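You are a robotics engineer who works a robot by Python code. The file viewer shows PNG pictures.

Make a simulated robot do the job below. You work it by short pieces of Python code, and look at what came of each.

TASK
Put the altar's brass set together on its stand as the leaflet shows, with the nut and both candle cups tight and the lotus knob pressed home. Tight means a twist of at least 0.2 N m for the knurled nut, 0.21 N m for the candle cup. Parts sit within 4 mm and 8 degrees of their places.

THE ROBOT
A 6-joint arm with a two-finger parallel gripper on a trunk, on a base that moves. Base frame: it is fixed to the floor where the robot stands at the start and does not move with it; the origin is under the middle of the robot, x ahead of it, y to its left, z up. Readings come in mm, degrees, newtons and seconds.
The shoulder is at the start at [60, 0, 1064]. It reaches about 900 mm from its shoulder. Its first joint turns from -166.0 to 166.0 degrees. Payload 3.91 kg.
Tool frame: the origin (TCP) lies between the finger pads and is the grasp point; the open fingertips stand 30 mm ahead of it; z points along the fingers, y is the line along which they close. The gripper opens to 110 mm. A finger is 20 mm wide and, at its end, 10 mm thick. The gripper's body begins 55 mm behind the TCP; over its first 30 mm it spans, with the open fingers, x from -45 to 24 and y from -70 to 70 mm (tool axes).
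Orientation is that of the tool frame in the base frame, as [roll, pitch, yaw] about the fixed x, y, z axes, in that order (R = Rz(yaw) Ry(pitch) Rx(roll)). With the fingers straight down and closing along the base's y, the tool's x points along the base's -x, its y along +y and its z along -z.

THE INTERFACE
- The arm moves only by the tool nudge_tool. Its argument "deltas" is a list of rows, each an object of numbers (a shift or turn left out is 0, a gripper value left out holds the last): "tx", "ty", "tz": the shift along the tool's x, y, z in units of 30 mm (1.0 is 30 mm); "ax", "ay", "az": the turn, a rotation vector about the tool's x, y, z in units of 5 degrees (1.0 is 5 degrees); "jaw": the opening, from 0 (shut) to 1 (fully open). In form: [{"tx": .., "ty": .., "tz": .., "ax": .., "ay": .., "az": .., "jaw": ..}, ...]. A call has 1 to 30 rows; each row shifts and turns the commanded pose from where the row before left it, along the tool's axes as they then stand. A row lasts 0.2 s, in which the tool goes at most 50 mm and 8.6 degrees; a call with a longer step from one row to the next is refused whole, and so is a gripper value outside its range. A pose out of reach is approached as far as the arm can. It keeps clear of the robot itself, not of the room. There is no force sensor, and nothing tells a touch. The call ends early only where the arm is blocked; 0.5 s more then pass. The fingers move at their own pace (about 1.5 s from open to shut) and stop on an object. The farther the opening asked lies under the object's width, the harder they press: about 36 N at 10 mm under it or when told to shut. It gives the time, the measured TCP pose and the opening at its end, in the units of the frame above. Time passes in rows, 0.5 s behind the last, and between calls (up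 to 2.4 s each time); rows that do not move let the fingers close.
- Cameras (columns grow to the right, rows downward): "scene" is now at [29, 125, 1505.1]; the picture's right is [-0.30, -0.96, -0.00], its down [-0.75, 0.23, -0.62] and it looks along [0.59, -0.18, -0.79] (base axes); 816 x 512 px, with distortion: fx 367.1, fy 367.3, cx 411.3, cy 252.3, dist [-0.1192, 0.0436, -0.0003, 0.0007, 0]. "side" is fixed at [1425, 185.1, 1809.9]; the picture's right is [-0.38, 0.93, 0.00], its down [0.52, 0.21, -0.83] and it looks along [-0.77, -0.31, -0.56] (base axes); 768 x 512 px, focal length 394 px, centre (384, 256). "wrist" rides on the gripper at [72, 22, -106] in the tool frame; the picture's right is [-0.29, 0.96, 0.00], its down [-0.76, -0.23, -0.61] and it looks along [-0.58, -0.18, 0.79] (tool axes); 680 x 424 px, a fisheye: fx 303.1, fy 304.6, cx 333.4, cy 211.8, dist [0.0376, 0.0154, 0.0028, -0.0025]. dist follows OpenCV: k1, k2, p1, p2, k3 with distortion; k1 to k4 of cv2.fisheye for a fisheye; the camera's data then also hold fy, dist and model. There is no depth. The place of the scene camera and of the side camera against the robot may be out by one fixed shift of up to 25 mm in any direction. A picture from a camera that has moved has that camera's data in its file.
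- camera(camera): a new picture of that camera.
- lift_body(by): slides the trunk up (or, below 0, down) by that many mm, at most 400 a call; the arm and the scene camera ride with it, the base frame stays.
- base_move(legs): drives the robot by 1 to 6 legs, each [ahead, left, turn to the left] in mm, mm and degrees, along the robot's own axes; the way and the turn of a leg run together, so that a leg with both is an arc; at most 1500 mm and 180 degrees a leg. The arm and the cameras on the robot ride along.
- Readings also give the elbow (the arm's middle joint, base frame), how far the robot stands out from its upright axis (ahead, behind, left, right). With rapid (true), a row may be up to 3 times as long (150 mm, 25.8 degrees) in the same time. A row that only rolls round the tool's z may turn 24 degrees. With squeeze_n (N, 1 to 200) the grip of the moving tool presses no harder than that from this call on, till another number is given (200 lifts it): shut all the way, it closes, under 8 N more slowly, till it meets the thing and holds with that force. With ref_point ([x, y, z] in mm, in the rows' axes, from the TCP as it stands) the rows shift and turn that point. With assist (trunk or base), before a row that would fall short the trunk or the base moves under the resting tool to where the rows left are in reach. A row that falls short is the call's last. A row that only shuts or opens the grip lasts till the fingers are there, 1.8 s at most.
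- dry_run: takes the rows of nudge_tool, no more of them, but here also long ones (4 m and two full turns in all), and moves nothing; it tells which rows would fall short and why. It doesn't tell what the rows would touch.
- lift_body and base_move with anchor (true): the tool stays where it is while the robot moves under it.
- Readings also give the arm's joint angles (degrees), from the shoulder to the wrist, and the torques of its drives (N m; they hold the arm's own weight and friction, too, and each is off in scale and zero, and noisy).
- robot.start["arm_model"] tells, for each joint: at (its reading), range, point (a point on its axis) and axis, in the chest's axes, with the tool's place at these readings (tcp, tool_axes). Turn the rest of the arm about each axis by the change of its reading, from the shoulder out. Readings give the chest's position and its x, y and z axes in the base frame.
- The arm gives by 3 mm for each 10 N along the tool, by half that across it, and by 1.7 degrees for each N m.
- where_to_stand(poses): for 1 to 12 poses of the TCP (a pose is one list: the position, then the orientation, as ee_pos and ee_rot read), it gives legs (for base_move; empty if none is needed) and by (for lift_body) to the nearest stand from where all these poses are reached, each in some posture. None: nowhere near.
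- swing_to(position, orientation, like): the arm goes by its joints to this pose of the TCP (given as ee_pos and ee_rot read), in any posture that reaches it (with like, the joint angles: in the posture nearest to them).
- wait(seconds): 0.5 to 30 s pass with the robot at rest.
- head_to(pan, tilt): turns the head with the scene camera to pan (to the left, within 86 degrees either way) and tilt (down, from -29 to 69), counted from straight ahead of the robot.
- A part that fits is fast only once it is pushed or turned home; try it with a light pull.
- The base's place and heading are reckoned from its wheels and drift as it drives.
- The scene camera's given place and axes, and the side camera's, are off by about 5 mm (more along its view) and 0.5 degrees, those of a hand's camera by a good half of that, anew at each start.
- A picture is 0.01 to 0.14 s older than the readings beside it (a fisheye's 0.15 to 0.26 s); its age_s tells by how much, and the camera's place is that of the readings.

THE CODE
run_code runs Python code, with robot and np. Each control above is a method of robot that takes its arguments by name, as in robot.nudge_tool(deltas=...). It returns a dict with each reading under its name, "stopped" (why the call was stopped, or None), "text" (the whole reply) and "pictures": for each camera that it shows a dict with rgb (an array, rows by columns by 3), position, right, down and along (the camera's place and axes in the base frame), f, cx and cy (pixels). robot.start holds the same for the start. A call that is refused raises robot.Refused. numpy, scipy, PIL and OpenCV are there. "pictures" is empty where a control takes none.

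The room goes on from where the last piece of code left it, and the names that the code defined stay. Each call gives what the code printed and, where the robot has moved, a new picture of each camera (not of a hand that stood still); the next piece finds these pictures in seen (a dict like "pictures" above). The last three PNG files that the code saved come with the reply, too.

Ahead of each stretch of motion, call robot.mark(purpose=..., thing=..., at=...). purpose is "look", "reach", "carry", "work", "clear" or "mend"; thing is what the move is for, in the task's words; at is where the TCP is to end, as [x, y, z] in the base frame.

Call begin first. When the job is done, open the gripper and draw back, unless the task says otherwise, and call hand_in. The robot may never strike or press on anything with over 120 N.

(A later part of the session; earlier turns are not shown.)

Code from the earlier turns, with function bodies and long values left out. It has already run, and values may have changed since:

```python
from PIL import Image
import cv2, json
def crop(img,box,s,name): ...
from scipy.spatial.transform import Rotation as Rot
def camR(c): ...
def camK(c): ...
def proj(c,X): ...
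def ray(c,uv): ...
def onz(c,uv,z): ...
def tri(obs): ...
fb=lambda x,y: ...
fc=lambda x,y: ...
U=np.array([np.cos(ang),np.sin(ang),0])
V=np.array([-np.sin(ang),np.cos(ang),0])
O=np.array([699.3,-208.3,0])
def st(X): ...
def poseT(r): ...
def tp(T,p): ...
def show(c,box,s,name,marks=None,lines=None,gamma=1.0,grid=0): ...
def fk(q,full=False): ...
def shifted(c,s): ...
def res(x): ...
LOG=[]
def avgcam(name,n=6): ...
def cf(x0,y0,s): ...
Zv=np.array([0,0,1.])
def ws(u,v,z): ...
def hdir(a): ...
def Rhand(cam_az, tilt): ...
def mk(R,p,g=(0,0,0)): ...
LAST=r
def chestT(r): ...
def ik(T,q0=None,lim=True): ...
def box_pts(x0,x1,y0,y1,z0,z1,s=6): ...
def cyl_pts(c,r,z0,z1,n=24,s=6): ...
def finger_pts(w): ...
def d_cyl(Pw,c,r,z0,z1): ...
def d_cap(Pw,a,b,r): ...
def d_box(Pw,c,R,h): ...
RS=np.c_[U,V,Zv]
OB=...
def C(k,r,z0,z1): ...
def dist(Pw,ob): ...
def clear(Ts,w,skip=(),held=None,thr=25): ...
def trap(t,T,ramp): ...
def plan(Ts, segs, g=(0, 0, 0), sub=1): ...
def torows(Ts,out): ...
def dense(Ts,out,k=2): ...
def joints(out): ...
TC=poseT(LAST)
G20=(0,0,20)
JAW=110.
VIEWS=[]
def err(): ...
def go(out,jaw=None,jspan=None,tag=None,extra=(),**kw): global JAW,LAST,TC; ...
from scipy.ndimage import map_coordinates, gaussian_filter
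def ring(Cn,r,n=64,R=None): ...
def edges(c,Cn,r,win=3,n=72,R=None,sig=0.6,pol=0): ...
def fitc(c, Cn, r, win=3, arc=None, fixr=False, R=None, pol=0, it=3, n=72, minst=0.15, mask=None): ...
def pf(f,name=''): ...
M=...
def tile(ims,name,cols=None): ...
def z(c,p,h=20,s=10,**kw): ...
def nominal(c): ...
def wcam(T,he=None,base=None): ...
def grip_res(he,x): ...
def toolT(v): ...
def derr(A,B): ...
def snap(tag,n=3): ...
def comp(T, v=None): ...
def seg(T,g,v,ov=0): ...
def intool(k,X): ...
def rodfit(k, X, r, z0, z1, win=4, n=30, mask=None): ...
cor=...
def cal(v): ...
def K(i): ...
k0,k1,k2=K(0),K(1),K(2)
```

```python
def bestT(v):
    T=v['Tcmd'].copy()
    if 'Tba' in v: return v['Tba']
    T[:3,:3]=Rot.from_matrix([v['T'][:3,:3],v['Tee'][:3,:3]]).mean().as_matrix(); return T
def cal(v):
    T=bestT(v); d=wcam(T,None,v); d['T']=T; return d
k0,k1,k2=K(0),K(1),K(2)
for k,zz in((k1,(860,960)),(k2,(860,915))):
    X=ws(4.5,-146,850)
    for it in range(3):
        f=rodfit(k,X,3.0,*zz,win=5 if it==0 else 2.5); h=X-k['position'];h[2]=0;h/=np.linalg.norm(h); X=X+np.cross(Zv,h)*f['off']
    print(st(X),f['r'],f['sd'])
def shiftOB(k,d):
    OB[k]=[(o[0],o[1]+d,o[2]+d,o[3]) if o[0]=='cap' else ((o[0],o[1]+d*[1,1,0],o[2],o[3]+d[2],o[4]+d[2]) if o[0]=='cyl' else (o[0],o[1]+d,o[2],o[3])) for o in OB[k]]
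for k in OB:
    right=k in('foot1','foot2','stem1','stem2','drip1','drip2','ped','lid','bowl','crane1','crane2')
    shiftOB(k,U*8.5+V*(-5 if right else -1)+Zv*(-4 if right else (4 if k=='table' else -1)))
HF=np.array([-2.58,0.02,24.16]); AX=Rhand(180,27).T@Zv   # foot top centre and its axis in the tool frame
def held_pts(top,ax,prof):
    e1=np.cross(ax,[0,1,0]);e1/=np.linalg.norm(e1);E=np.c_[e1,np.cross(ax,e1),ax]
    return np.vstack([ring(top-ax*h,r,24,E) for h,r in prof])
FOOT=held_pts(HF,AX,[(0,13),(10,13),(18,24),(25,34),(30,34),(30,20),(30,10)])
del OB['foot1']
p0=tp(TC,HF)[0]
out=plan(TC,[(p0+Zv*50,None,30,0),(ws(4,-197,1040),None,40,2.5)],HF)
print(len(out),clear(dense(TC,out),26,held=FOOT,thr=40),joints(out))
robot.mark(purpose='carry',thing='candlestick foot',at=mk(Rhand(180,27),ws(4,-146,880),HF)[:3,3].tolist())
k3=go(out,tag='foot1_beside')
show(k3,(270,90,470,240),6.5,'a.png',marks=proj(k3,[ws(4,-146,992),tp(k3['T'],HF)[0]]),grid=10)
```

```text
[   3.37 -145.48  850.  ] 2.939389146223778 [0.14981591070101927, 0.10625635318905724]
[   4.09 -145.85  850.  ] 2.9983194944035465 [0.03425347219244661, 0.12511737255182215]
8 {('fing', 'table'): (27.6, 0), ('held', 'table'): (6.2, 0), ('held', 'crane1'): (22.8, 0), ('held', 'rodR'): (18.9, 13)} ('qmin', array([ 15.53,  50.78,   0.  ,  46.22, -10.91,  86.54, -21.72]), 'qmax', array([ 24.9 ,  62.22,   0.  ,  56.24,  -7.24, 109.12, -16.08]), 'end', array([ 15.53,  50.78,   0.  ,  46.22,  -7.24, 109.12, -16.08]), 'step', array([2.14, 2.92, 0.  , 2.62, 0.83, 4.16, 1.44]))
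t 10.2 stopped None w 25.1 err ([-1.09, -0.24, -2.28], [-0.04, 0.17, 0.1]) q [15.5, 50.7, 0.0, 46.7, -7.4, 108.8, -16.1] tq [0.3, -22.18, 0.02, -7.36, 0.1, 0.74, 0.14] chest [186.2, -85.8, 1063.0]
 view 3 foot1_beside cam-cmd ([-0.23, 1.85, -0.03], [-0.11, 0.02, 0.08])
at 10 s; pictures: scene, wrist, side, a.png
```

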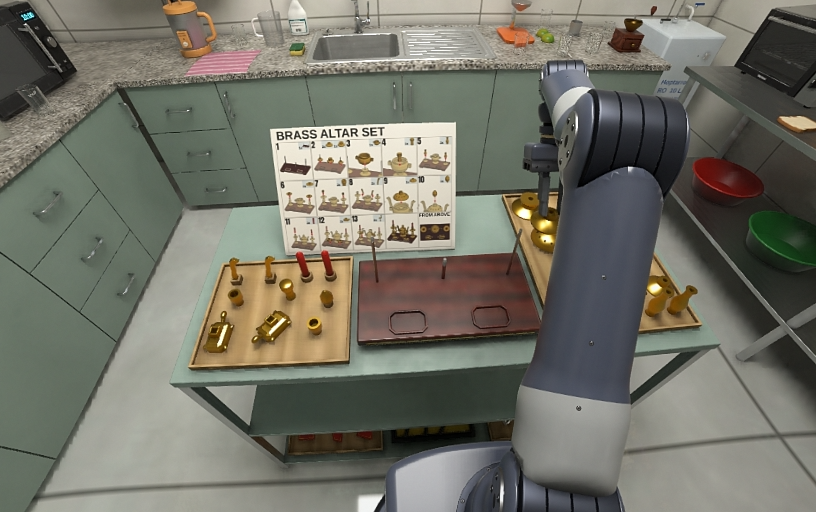

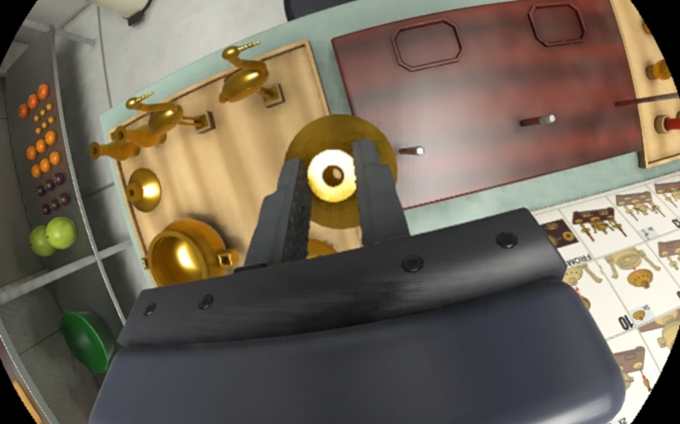

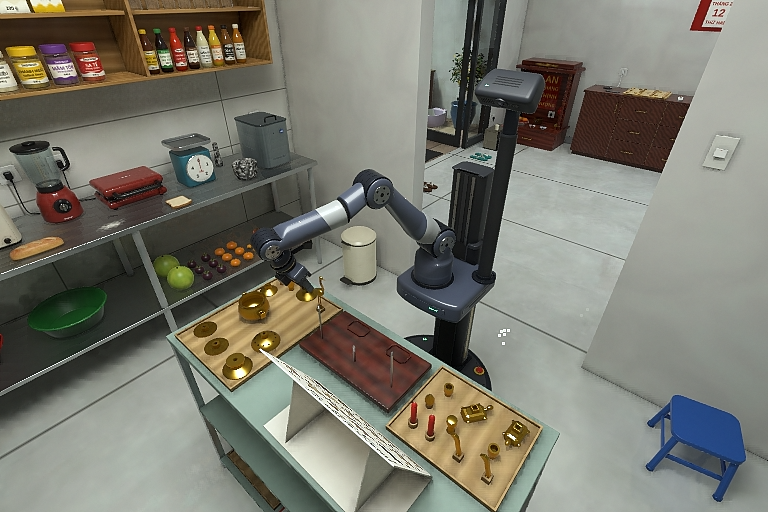

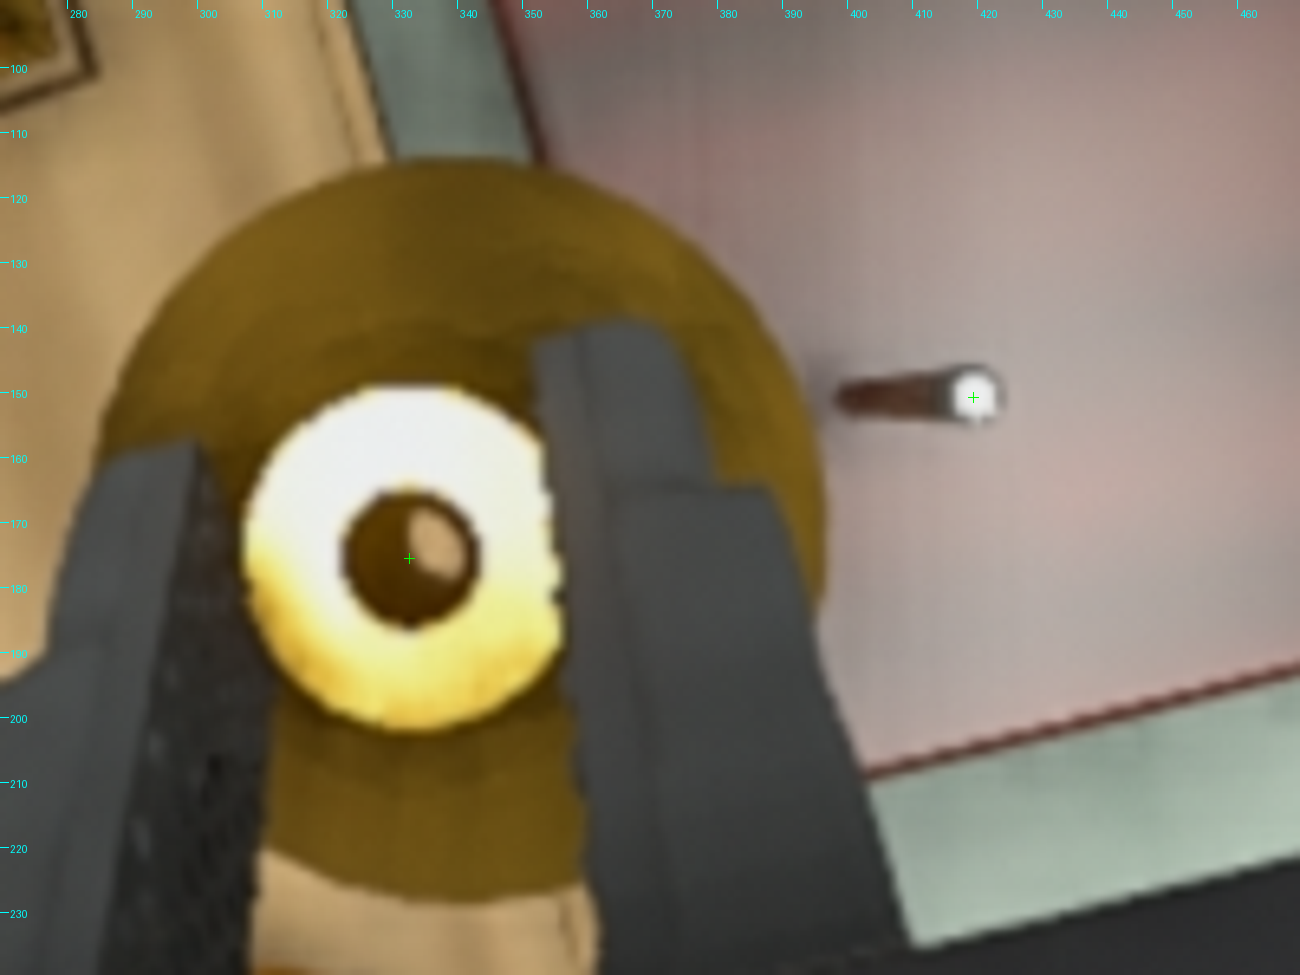

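```python
ft=fitc(k3,ws(4,-146,992),2.2,win=1.5,pol=-1);pf(ft,'tip')
for k in(k2,k3):
    top=tp(k['T'],HF)[0]
    pf(fitc(k,top,5.1,win=2),'hole'); print(' top',st(top))
    pf(fitc(k,top-Zv*25,34,win=3,arc=[(200,270),(305,360),(70,110)]),'rim')
rb=tri([(k1,(534,183.2)),(k2,(587.5,182.5)),(k3,(400.7,150.8))]);print('rodR base',st(rb[0]),rb[1])
tile([z(k3,(535,122),25,9),z(k3,(628,103),25,9),z(k3,(335,42),25,9),z(k1,(660,148),20,11),z(k1,(437,12),25,9),z(k0,(505,127),25,9)],'a.png',3)
```

```text
tip uv [419.34, 150.45] st [3.86, -146.01, 992.0] r 2.07 mad 0.06 n 72
hole uv [332.66, 175.56] st [-32.46, -286.53, 859.38] r 5.14 mad 0.05 n 72
 top [ -32.5  -286.56  859.38]
rim uv [338.47, 172.3] st [-32.41, -286.62, 834.38] r 33.40 mad 0.06 n 33
hole uv [332.76, 175.48] st [3.98, -196.95, 1040.01] r 5.14 mad 0.05 n 72
 top [   3.96 -197.04 1040.01]
rim uv [338.58, 172.04] st [3.9, -197.04, 1015.01] r 33.27 mad 0.06 n 33
rodR base [   3.47 -146.31  853.64] [0.5, 0.4, 0.1]
at 10 s; pictures: a.png
```

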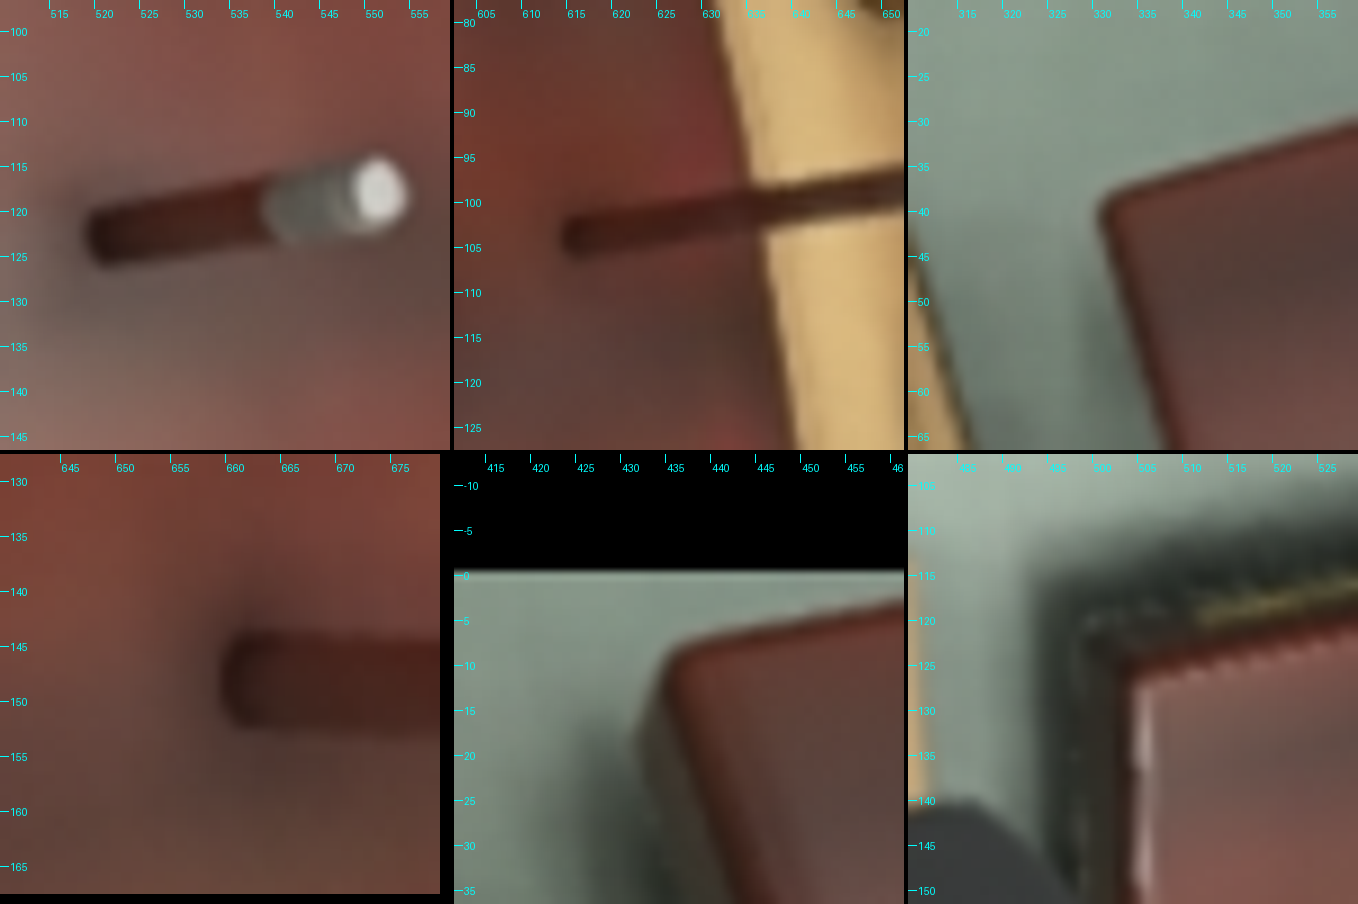

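```python
def ortho(k,u0,u1,v0,v1,z_,res=0.5):
    uu,vv=np.meshgrid(np.arange(u1,u0,-res),np.arange(v1,v0,-res),indexing='ij')
    X=O+uu.reshape(-1,1)*U+vv.reshape(-1,1)*V+Zv*z_; p=proj(k,X).astype(np.float32).reshape(uu.shape+(2,))
    return cv2.remap(k['rgb'],p[...,0],p[...,1],cv2.INTER_CUBIC)
def sweep(ka,kb,box,zs):
    out=[]
    for z_ in zs:
        A,B=[np.log(ortho(k,*box,z_,1.).astype(float).mean(2)+5) for k in(ka,kb)]
        A,B=[gaussian_filter(x,1.2)-gaussian_filter(x,6) for x in(A,B)]
        A,B=A[6:-6,6:-6],B[6:-6,6:-6]; out.append(np.corrcoef(A.ravel(),B.ravel())[0,1])
    return zs[int(np.argmax(out))],round(max(out),3)
zs=np.arange(818,840,.5)
print(sweep(k1,k3,(-70,0,-430,-330),zs),sweep(k2,k3,(-70,-10,-430,-335),zs),sweep(k1,k2,(-70,-10,-430,-335),zs))
for nm,o in {'rodC base':[(k3,(521.5,123)),(k0,(597.5,185.5)),(k1,(662,148))],'rodC tip':[(k3,(551.6,117.4)),(k0,(620.3,207.5))],'rodL base':[(k3,(616,103.8)),(k0,(654,169.3))],'standFR':[(k3,(331,38.5)),(k1,(434.5,8)),(k0,(502,123))]}.items():
    X,e=tri(o); print(nm,st(X),e)
tile([Image.fromarray(ortho(k,-180,20,-420,-200,828,.5)) for k in(k1,k2,k3)],'a.png')
```

```text
(np.float64(839.5), np.float64(0.259)) (np.float64(839.0), np.float64(0.805)) (np.float64(818.0), np.float64(0.061))
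rodC base [  2.82  -1.32 854.66] [0.4, 0.2, 0.5]
rodC tip [  3.26   0.48 915.16] [0.9, 0.9]
rodL base [  2.78 143.87 855.34] [0.4, 0.4]
standFR [-141.72 -188.01  847.99] [0.5, 1.4, 1.8]
at 10 s; pictures: a.png
```

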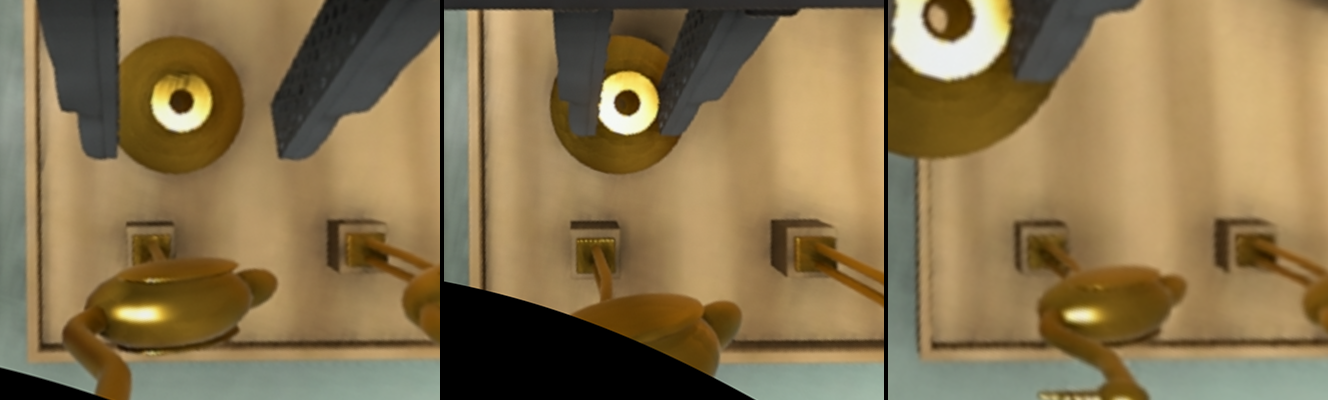

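```python
RODR=ws(3.8,-146.05,0)
out=plan(TC,[(RODR+Zv*1030,None,28,0),(RODR+Zv*1002,None,7,0.5)],HF)
print(len(out),[st(tp(T,HF)[0]).round(1).tolist() for T in out])
k4=go(out,tag='foot1_on')
top=tp(k4['T'],HF)[0]
f=fitc(k4,top,5.1,win=2);pf(f,'hole');print(st(top)); pf(fitc(k4,top-Zv*25,34,win=3,arc=[(200,270),(305,360),(70,110)]),'rim')
show(k4,(280,110,400,235),8,'a.png',lines=[proj(k4,ring(RODR+Zv*992,3))],grid=10)
```

```text
10 [[4.0, -190.0, 1038.6], [3.9, -169.2, 1034.5], [3.8, -150.7, 1030.9], [3.8, -146.0, 1029.4], [3.8, -146.0, 1026.2], [3.8, -146.0, 1020.4], [3.8, -146.0, 1013.6], [3.8, -146.0, 1007.3], [3.8, -146.0, 1003.3], [3.8, -146.0, 1002.0]]
t 12.5 stopped None w 25.1 err ([-0.79, -0.06, -0.88], [-0.13, 0.07, 0.05]) q [10.7, 50.5, 0.0, 53.7, -4.9, 102.5, -10.4] tq [0.39, -20.67, 0.06, -7.42, 0.15, 0.8, 0.1] chest [186.2, -85.7, 1063.0]
 view 4 foot1_on cam-cmd ([-0.81, 2.01, 0.11], [-0.15, -0.07, 0.08])
hole uv [332.71, 175.6] st [3.86, -146.06, 1002.0] r 5.19 mad 0.05 n 72
[   3.8  -146.12 1002.  ]
rim uv [338.59, 171.63] st [3.54, -146.07, 977.0] r 33.16 mad 0.06 n 33
at 13 s; pictures: scene, wrist, side, a.png
```

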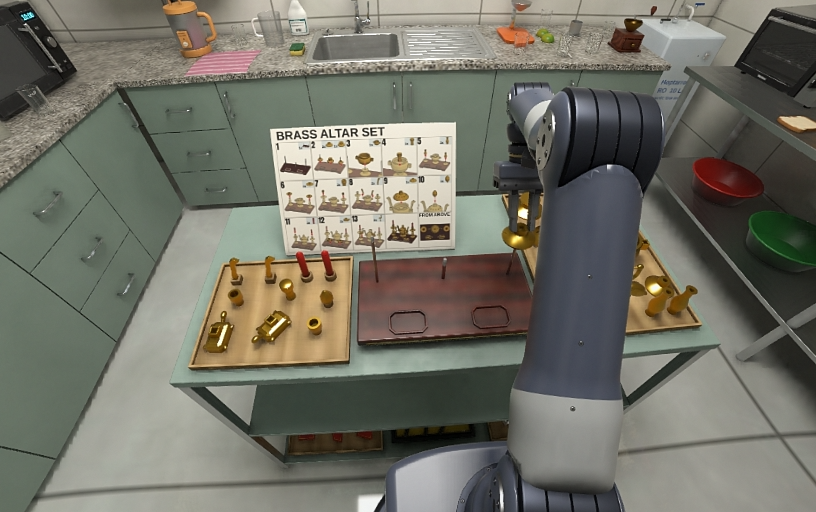

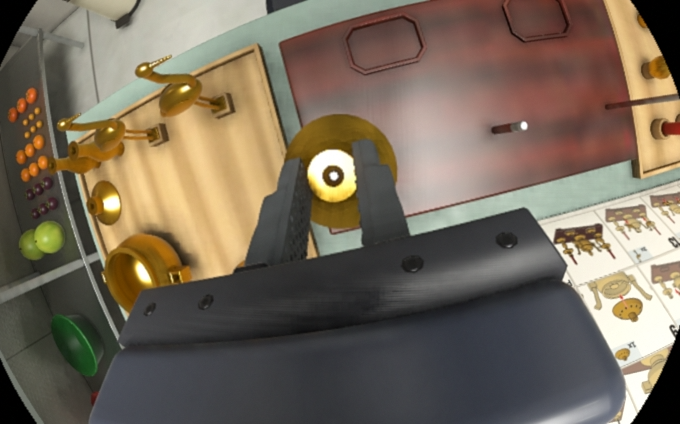

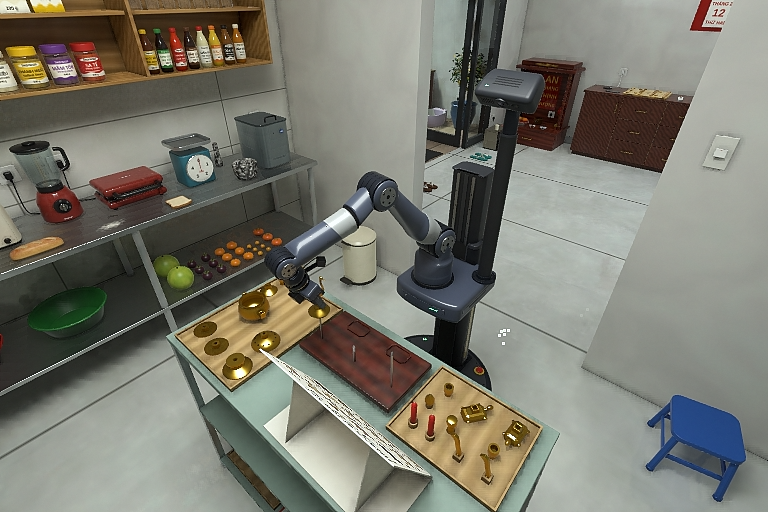

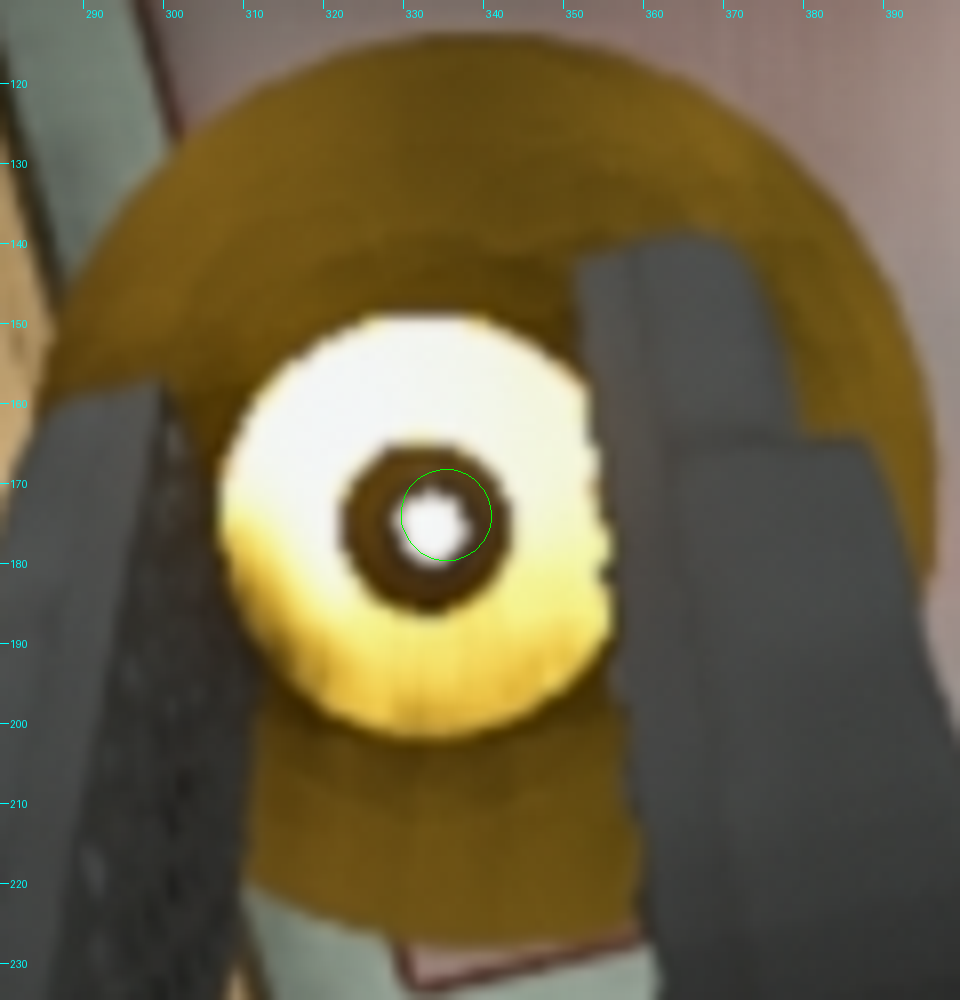

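```python
ft4=fitc(k4,ws(4.5,-146.5,993),2.2,win=2.5,pol=-1);pf(ft4,'tip')
X,e=tri([(k3,ft['uv']),(k4,ft4['uv'])]);print(st(X),e)
RODR=ws(4.1,-146.3,0)
out=plan(TC,[(RODR+Zv*890,None,28,0),(RODR+Zv*880.5,None,6,1.5)],HF)
print(len(out),[st(tp(T,HF)[0]).round(1).tolist() for T in out])
k5=go(out,tag='foot1_down')
top=tp(k5['T'],HF)[0]
f=fitc(k5,top,13.2,win=2,arc=[(45,110),(215,290)]);pf(f,'top');print(st(top)); pf(fitc(k5,top-Zv*25,34,win=3,arc=[(200,270),(305,360),(70,110)]),'rim')
```

```text
tip uv [333.41, 175.52] st [4.29, -147.1, 993.0] r 2.37 mad 0.06 n 72
[   3.94 -146.61  996.25] [0.2, 0.2]
9 [[3.8, -146.1, 997.4], [3.8, -146.1, 983.6], [3.9, -146.1, 960.8], [4.0, -146.2, 935.4], [4.0, -146.3, 911.6], [4.1, -146.3, 895.9], [4.1, -146.3, 886.7], [4.1, -146.3, 882.1], [4.1, -146.3, 880.5]]
t 14.6 stopped None w 25.2 err ([-1.97, 0.64, 1.92], [-0.04, 0.17, 0.2]) q [10.6, 59.6, 0.0, 58.5, -4.9, 88.8, -9.2] tq [-1.06, -15.44, -0.01, -4.05, 1.04, -0.49, 0.11] chest [185.6, -85.7, 1063.3]
 view 5 foot1_down cam-cmd ([-0.85, 1.66, 4.35], [-0.16, 0.16, 0.17])
top uv [332.57, 175.53] st [4.05, -146.37, 880.53] r 13.16 mad 0.05 n 28
[   4.04 -146.37  880.53]
rim uv [338.62, 172.51] st [4.21, -146.42, 855.53] r 33.38 mad 0.06 n 33
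at 15 s; pictures: scene, wrist, side
```

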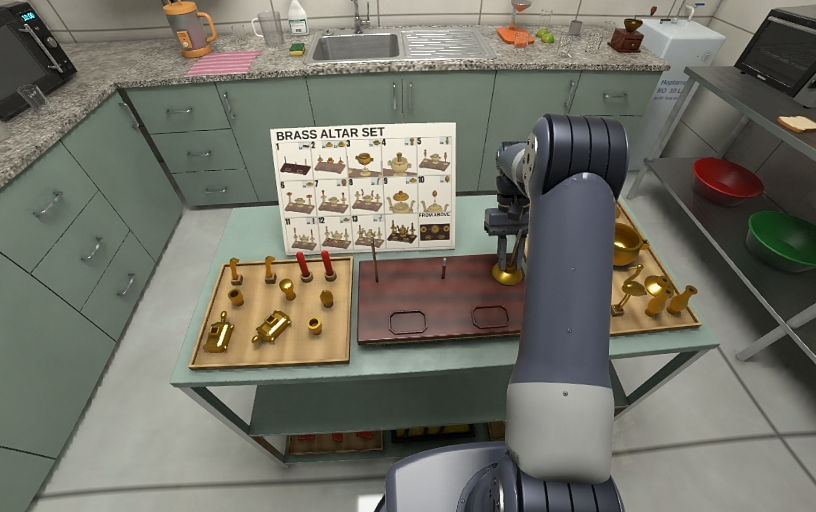

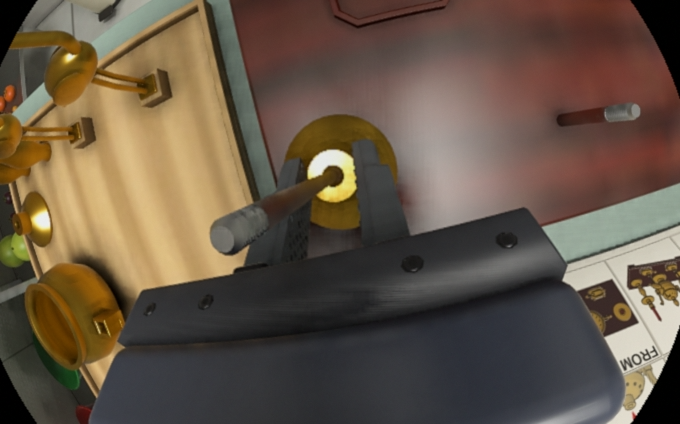

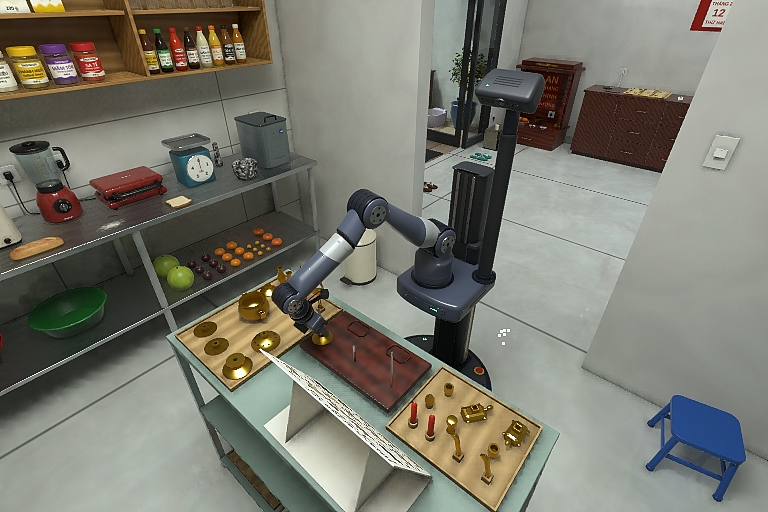

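```python
def addfoot(name,X): OB[name]=[('cyl',X,34,854,860),('cyl',X,24,854,867),('cyl',X,17,854,872),('cyl',X,13.3,854,884)]
addfoot('footR',RODR); OB['rodR']=[('cyl',RODR,3,850,997)]
RODL=ws(2.8,143.9,0);RODC=ws(3.1,-1.2,0);OB['rodL']=[('cyl',RODL,3,850,997)];OB['rodC']=[('cyl',RODC,4,850,917)]
OB['stand']=[('box',ws(-38,-1,838),RS,np.array([103,188,16.]))]
def run(rows,Tend,tag=None,**kw):
    global TC,LAST,JAW
    r=robot.nudge_tool(deltas=rows,**kw)
    for x in rows:
        if 'jaw' in x: JAW=x['jaw']*110
    TC=Tend.copy(); LAST=r; LOG.append((TC.copy(),{k:v for k,v in r.items() if k!='pictures'}))
    print('t',r['time_s'],'stopped',r['stopped'],'w',r['width'],'err',err(),'q',r['joint angles'],'tq',r['joint torques'],'chest',r['chest position'])
    if r['stopped']: print(r['text'])
    if tag: return snap(tag)
def up(T,dz): A=T.copy();A[2,3]+=dz;return A
F2=ws(-45.2,-511,858.5)
T1=up(TC,3.0)
p1=tp(T1,G20)[0]
outA=plan(T1,[(p1+U*45+Zv*70,None,35,0)],G20)
out=plan(T1,[(p1+U*45+Zv*75,None,35,0),(F2+Zv*105+U*25,Rhand(210,27),46,2.0),(F2+Zv*62,None,30,3)],G20)
print(len(out),clear(dense(T1,out),46),joints(out))
print(clear(mk(Rhand(210,27),F2+Zv*4.4,G20),46))
```

```text
14 {('fing', 'stand'): (23.8, 0), ('fing', 'rodR'): (20.0, 3), ('fing', 'footR'): (8.9, 0), ('body', 'rodR'): (11.2, 0)} ('qmin', array([ 10.2 ,  59.74,   0.  ,  25.13, -25.11,  89.91, -67.07]), 'qmax', array([ 39.73,  70.95,   0.  ,  56.98,  -4.51, 103.72,  -9.3 ]), 'end', array([ 39.73,  70.95,   0.  ,  29.32, -25.11,  89.91, -67.07]), 'step', array([3.6 , 2.6 , 0.  , 6.02, 3.07, 5.54, 7.53]))
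{('fing', 'table'): (22.5, 0), ('fing', 'foot2'): (8.0, 0), ('fing', 'stem1'): (24.0, 0), ('body', 'bowl'): (15.5, 0)}
at 15 s; pictures: none, as the robot has not moved
```

```python
def release(dz,jaw,thing,out,T1,nxt,at,jaw2=None,tag=None,nclear=None):
    # ease off by dz, open, then follow out (planned from T1)
    rows=(torows(TC,[T1]) if dz else [])+[{'jaw':jaw/110}]
    robot.mark(purpose='clear',thing=thing,at=T1[:3,3].tolist())
    run(rows,T1)
    robot.mark(purpose='reach',thing=nxt,at=[float(x) for x in at])
    return go(out,jaw=jaw2,jspan=(nclear or 3,len(out)-1) if jaw2 is not None else None,tag=tag)
k6=release(3,46,'candlestick foot',out,T1,'candlestick foot',mk(Rhand(210,27),F2+Zv*4.4,G20)[:3,3],tag='foot2_pre')
f1=fitc(k6,F2,13.2,win=4);pf(f1);f2=fitc(k6,F2,5.1,win=4);pf(f2)
show(k6,(290,120,410,240),7,'a.png',lines=[f1['line'],f2['line']],marks=proj(k6,F2))
```

```text
t 15.7 stopped None w 45.7 err ([-1.21, 0.89, -0.18], [-0.04, 0.27, 0.2]) q [10.5, 59.6, 0.0, 58.6, -4.8, 88.7, -9.1] tq [0.9, -21.56, 0.01, -5.81, 0.11, 0.49, 0.1] chest [186.2, -85.6, 1063.0]
t 18.9 stopped None w 45.7 err ([0.47, -1.07, -0.72], [-0.18, 0.13, 0.05]) q [39.7, 70.9, 0.0, 29.5, -25.3, 89.8, -66.9] tq [0.28, -24.81, -0.02, -7.02, -0.42, 0.15, 0.13] chest [185.8, -86.4, 1063.1]
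 view 6 foot2_pre cam-cmd ([0.28, -0.62, -0.11], [-0.13, -0.05, -0.01])
 uv [345.55, 169.08] st [-44.93, -509.99, 858.5] r 13.15 mad 0.07 n 72
 uv [345.45, 169.37] st [-44.73, -510.0, 858.5] r 5.11 mad 0.06 n 72
at 19 s; pictures: scene, wrist, side, a.png
```

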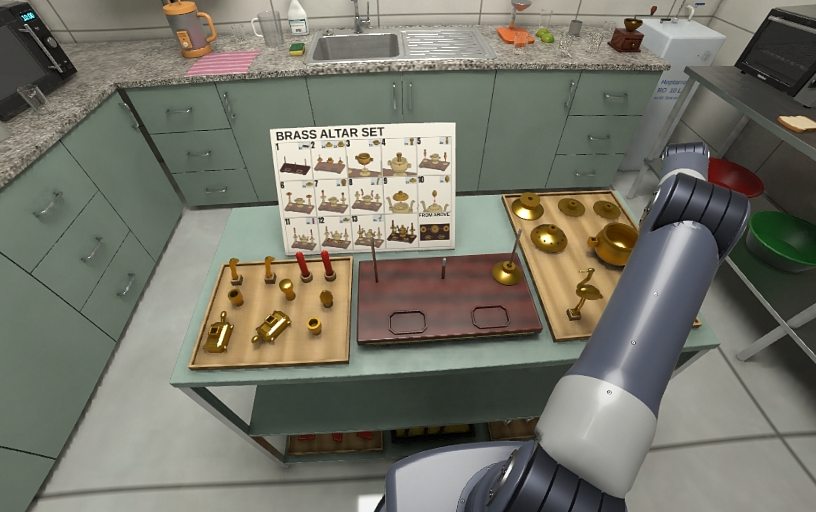

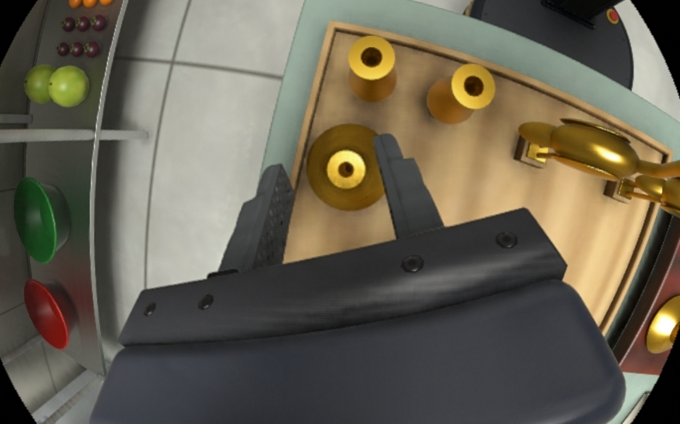

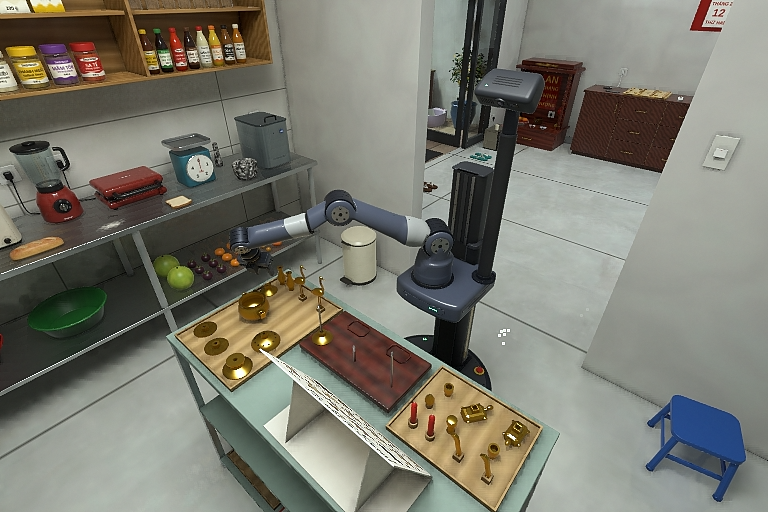

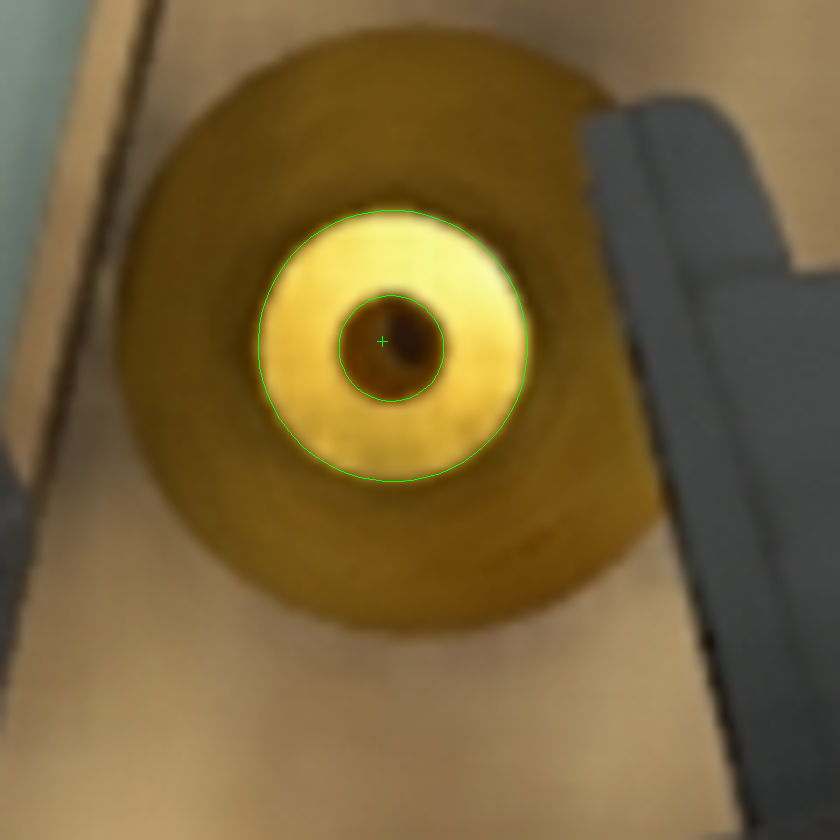

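```python
F2=(f1['C']+f2['C'])/2; F2[2]=859.0
out=plan(TC,[seg(mk(Rhand(210,27),F2,HF),G20,25)],G20)
k7=go(out,extra=[{},{'jaw':0}],tag='foot2_grip')
top=tp(k7['T'],HF)[0]
f1=fitc(k7,top,13.2,win=4,arc=[(45,110),(215,290)]);pf(f1);f2=fitc(k7,top,5.1,win=4);pf(f2);f3=fitc(k7,top-Zv*25,34,win=3,arc=[(200,270),(305,360),(70,110)]);pf(f3,'rim')
print('in tool',intool(k7,f2['C']),intool(k7,f1['C']))
HF2=intool(k7,f2['C'])
del OB['foot2']
p0=tp(TC,HF2)[0]
out=plan(TC,[(p0+Zv*150+U*5,None,40,0),(ws(3,92,1048),Rhand(180,27),46,3.5)],HF2)
print(len(out),clear(dense(TC,out),26,held=FOOT,thr=40),joints(out))
```

```text
t 20.9 stopped None w 23.9 err ([-1.5, -0.07, -1.6], [-0.18, 0.13, -0.05]) q [39.7, 74.9, 0.0, 31.7, -25.5, 84.3, -64.2] tq [0.16, -24.78, 0.01, -6.43, -0.18, 0.21, 0.12] chest [185.7, -86.4, 1063.1]
 view 7 foot2_grip cam-cmd ([-1.78, -0.36, -1.42], [-0.14, 0.04, -0.11])
 uv [333.22, 177.13] st [-44.18, -509.53, 859.02] r 13.05 mad 0.06 n 28
 uv [333.03, 177.51] st [-43.97, -509.58, 859.02] r 5.25 mad 0.05 n 72
rim uv [339.09, 173.58] st [-44.11, -509.58, 834.02] r 33.31 mad 0.06 n 33
in tool [-3.48 -0.02 23.7 ] [-3.34  0.12 23.77]
19 {('fing', 'table'): (27.2, 0), ('fing', 'stem1'): (26.3, 0), ('body', 'bowl'): (19.5, 0), ('held', 'table'): (5.7, 0), ('held', 'stem1'): (15.0, 0), ('held', 'stem2'): (36.9, 0), ('held', 'bowl'): (37.2, 4), ('held', 'crane2'): (31.6, 14), ('held', 'rodR'): (5.1, 23), ('fing', 'rodR'): (29.1, 24), ('held', 'rodL'): (25.7, 37)} ('qmin', array([-12.91,  44.77,   0.  ,  28.3 , -25.2 ,  85.36, -67.62]), 'qmax', array([ 39.63,  74.37,   0.  ,  57.79,   6.31, 109.31,  13.96]), 'end', array([-12.91,  49.12,   0.  ,  47.81,   6.31, 109.31,  13.96]), 'step', array([4.18, 4.69, 0.  , 6.  , 2.96, 3.84, 6.42]))
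at 21 s; pictures: scene, wrist, side
```

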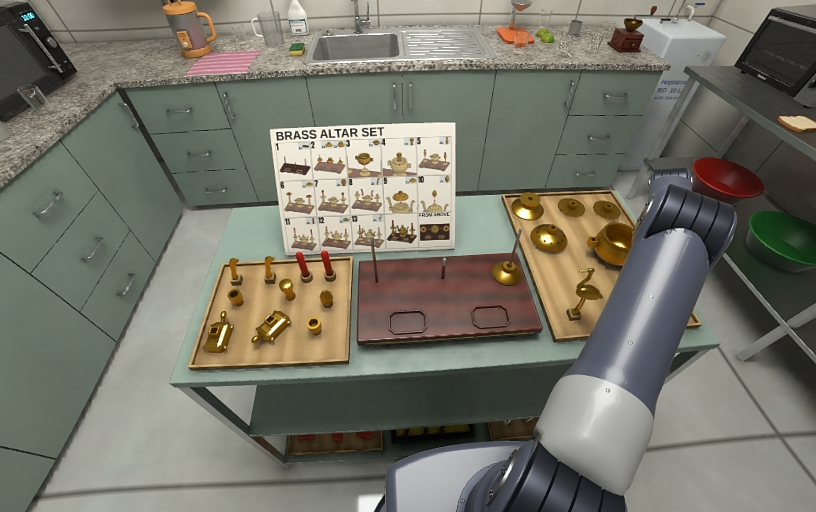

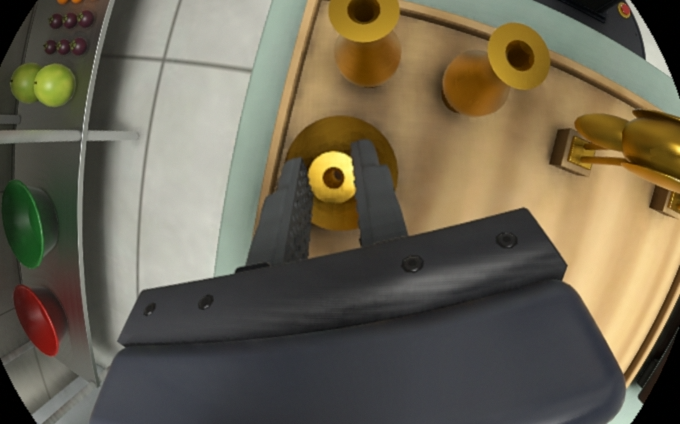

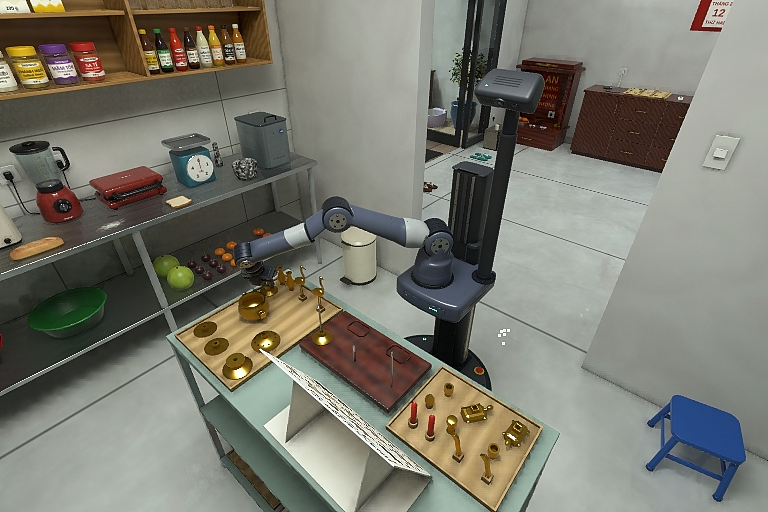

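```python
out=plan(TC,[(p0+Zv*205+U*5,None,42,0),(ws(3,93,1044),Rhand(180,27),46,4.5)],HF2)
print(len(out),clear(dense(TC,out),26,held=FOOT,thr=40),joints(out))
robot.mark(purpose='carry',thing='candlestick foot',at=mk(Rhand(180,27),RODL+Zv*884,HF2)[:3,3].tolist())
k8=go(out,tag='foot2_beside')
top=tp(k8['T'],HF2)[0];print(st(top))
f2=fitc(k8,top,5.1,win=3);pf(f2);f3=fitc(k8,top-Zv*25,34,win=3,arc=[(200,270),(305,360),(70,110)]);pf(f3,'rim')
ft=fitc(k8,RODL+Zv*996,2.2,win=3.5,pol=-1);pf(ft,'tip')
show(k8,(270,90,470,240),6,'a.png',lines=[ft['line'],f2['line']],marks=proj(k8,RODL+Zv*854),grid=10)
```

```text
21 {('fing', 'table'): (26.7, 0), ('fing', 'stem1'): (26.3, 0), ('body', 'bowl'): (19.0, 0), ('held', 'table'): (5.3, 0), ('held', 'stem1'): (15.0, 0), ('held', 'stem2'): (36.8, 0), ('held', 'bowl'): (37.7, 4), ('held', 'rodR'): (23.8, 28), ('held', 'rodL'): (21.9, 41)} ('qmin', array([-13.01,  43.99,   0.  ,  27.65, -25.2 ,  85.26, -68.27]), 'qmax', array([ 39.64,  74.44,   0.  ,  56.27,   6.34, 108.76,  14.  ]), 'end', array([-13.01,  49.32,   0.  ,  48.15,   6.34, 108.76,  14.  ]), 'step', array([3.82, 4.51, 0.  , 4.76, 2.72, 3.83, 5.94]))
t 26.2 stopped None w 23.9 err ([0.28, 1.17, -1.1], [-0.27, 0.4, 0.34]) q [-12.9, 49.4, 0.0, 48.2, 6.1, 109.0, 13.7] tq [1.08, -21.42, -0.03, -7.31, 0.32, 0.73, 0.06] chest [186.6, -85.4, 1064.4]
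 view 8 foot2_beside cam-cmd ([-0.76, 0.88, 0.07], [-0.17, 0.23, 0.2])
[   2.88   92.88 1044.04]
 uv [332.0, 178.88] st [3.4, 92.2, 1044.04] r 4.95 mad 0.15 n 66
rim uv [339.2, 174.03] st [2.95, 92.89, 1019.04] r 33.29 mad 0.06 n 33
tip uv [420.58, 150.89] st [2.06, 144.48, 996.0] r 2.11 mad 0.07 n 72
at 26 s; pictures: scene, wrist, side, a.png
```

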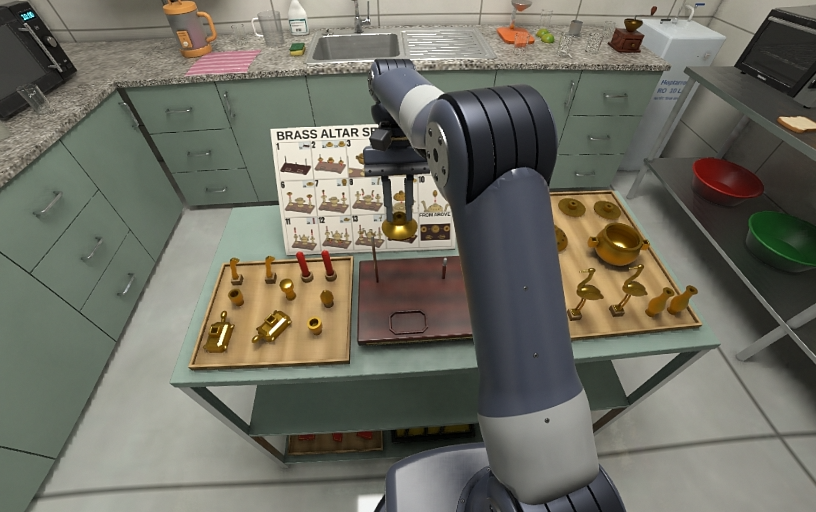

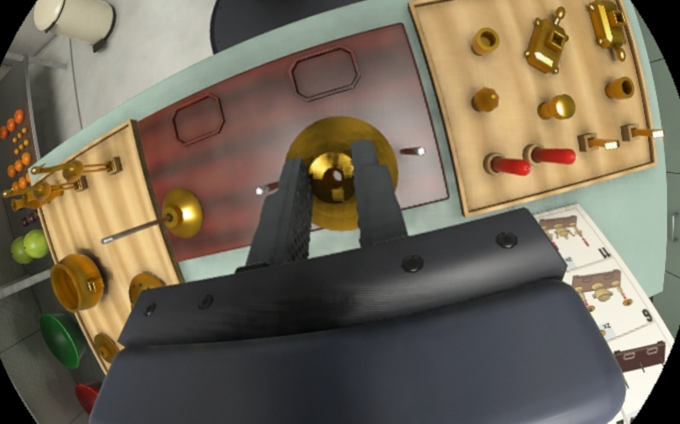

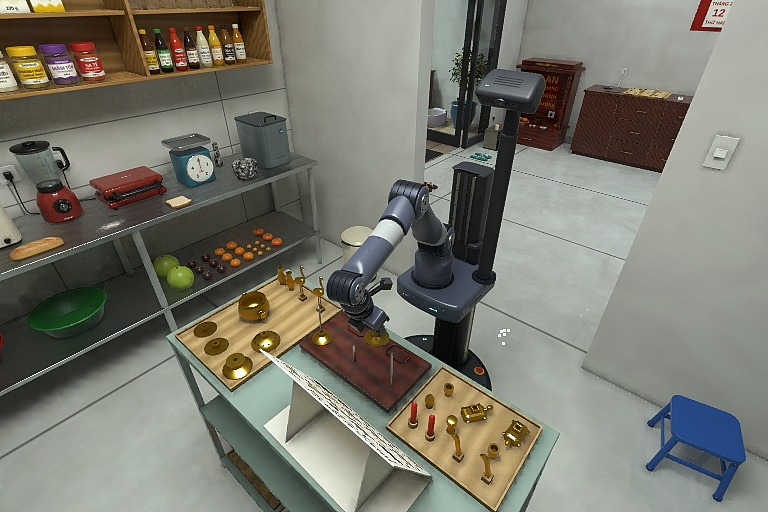

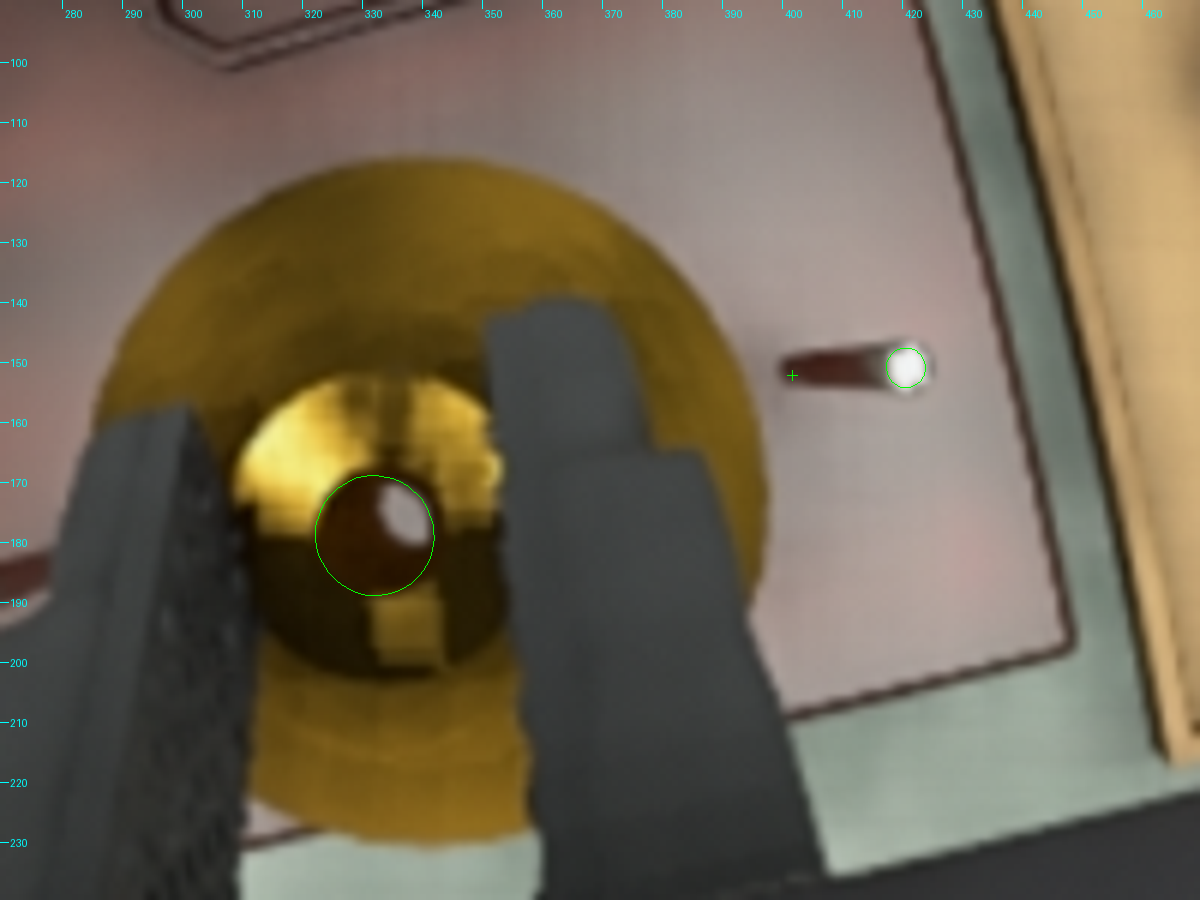

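```python
RODL=ws(2.2,144.4,0)
out=plan(TC,[(RODL+Zv*1034,None,28,0),(RODL+Zv*1006,None,7,0.5)],HF2)
k9=go(out,tag='foot2_on')
top=tp(k9['T'],HF2)[0];print(st(top))
pf(fitc(k9,top-Zv*25,34,win=3,arc=[(200,270),(305,360),(70,110)]),'rim')
ft9=fitc(k9,RODL+Zv*996,2.2,win=3,pol=-1);pf(ft9,'tip')
show(k9,(280,110,400,235),6,'a.png',lines=[proj(k9,ring(RODL+Zv*996,3))],grid=10)
```

```text
t 28.5 stopped None w 23.9 err ([-0.84, 0.98, -1.5], [-0.0, 0.2, 0.2]) q [-17.7, 53.3, 0.0, 47.9, 8.4, 104.7, 18.2] tq [1.45, -20.94, 0.1, -6.46, -0.03, 1.17, 0.12] chest [186.9, -85.1, 1064.4]
 view 9 foot2_on cam-cmd ([0.26, 2.07, 0.15], [-0.02, 0.09, 0.33])
[   2.14  144.36 1006.02]
rim uv [339.52, 174.61] st [2.66, 144.56, 981.02] r 33.34 mad 0.06 n 29
tip uv [337.35, 177.29] st [3.08, 145.06, 996.0] r 2.13 mad 0.05 n 72
at 29 s; pictures: scene, wrist, side, a.png
```

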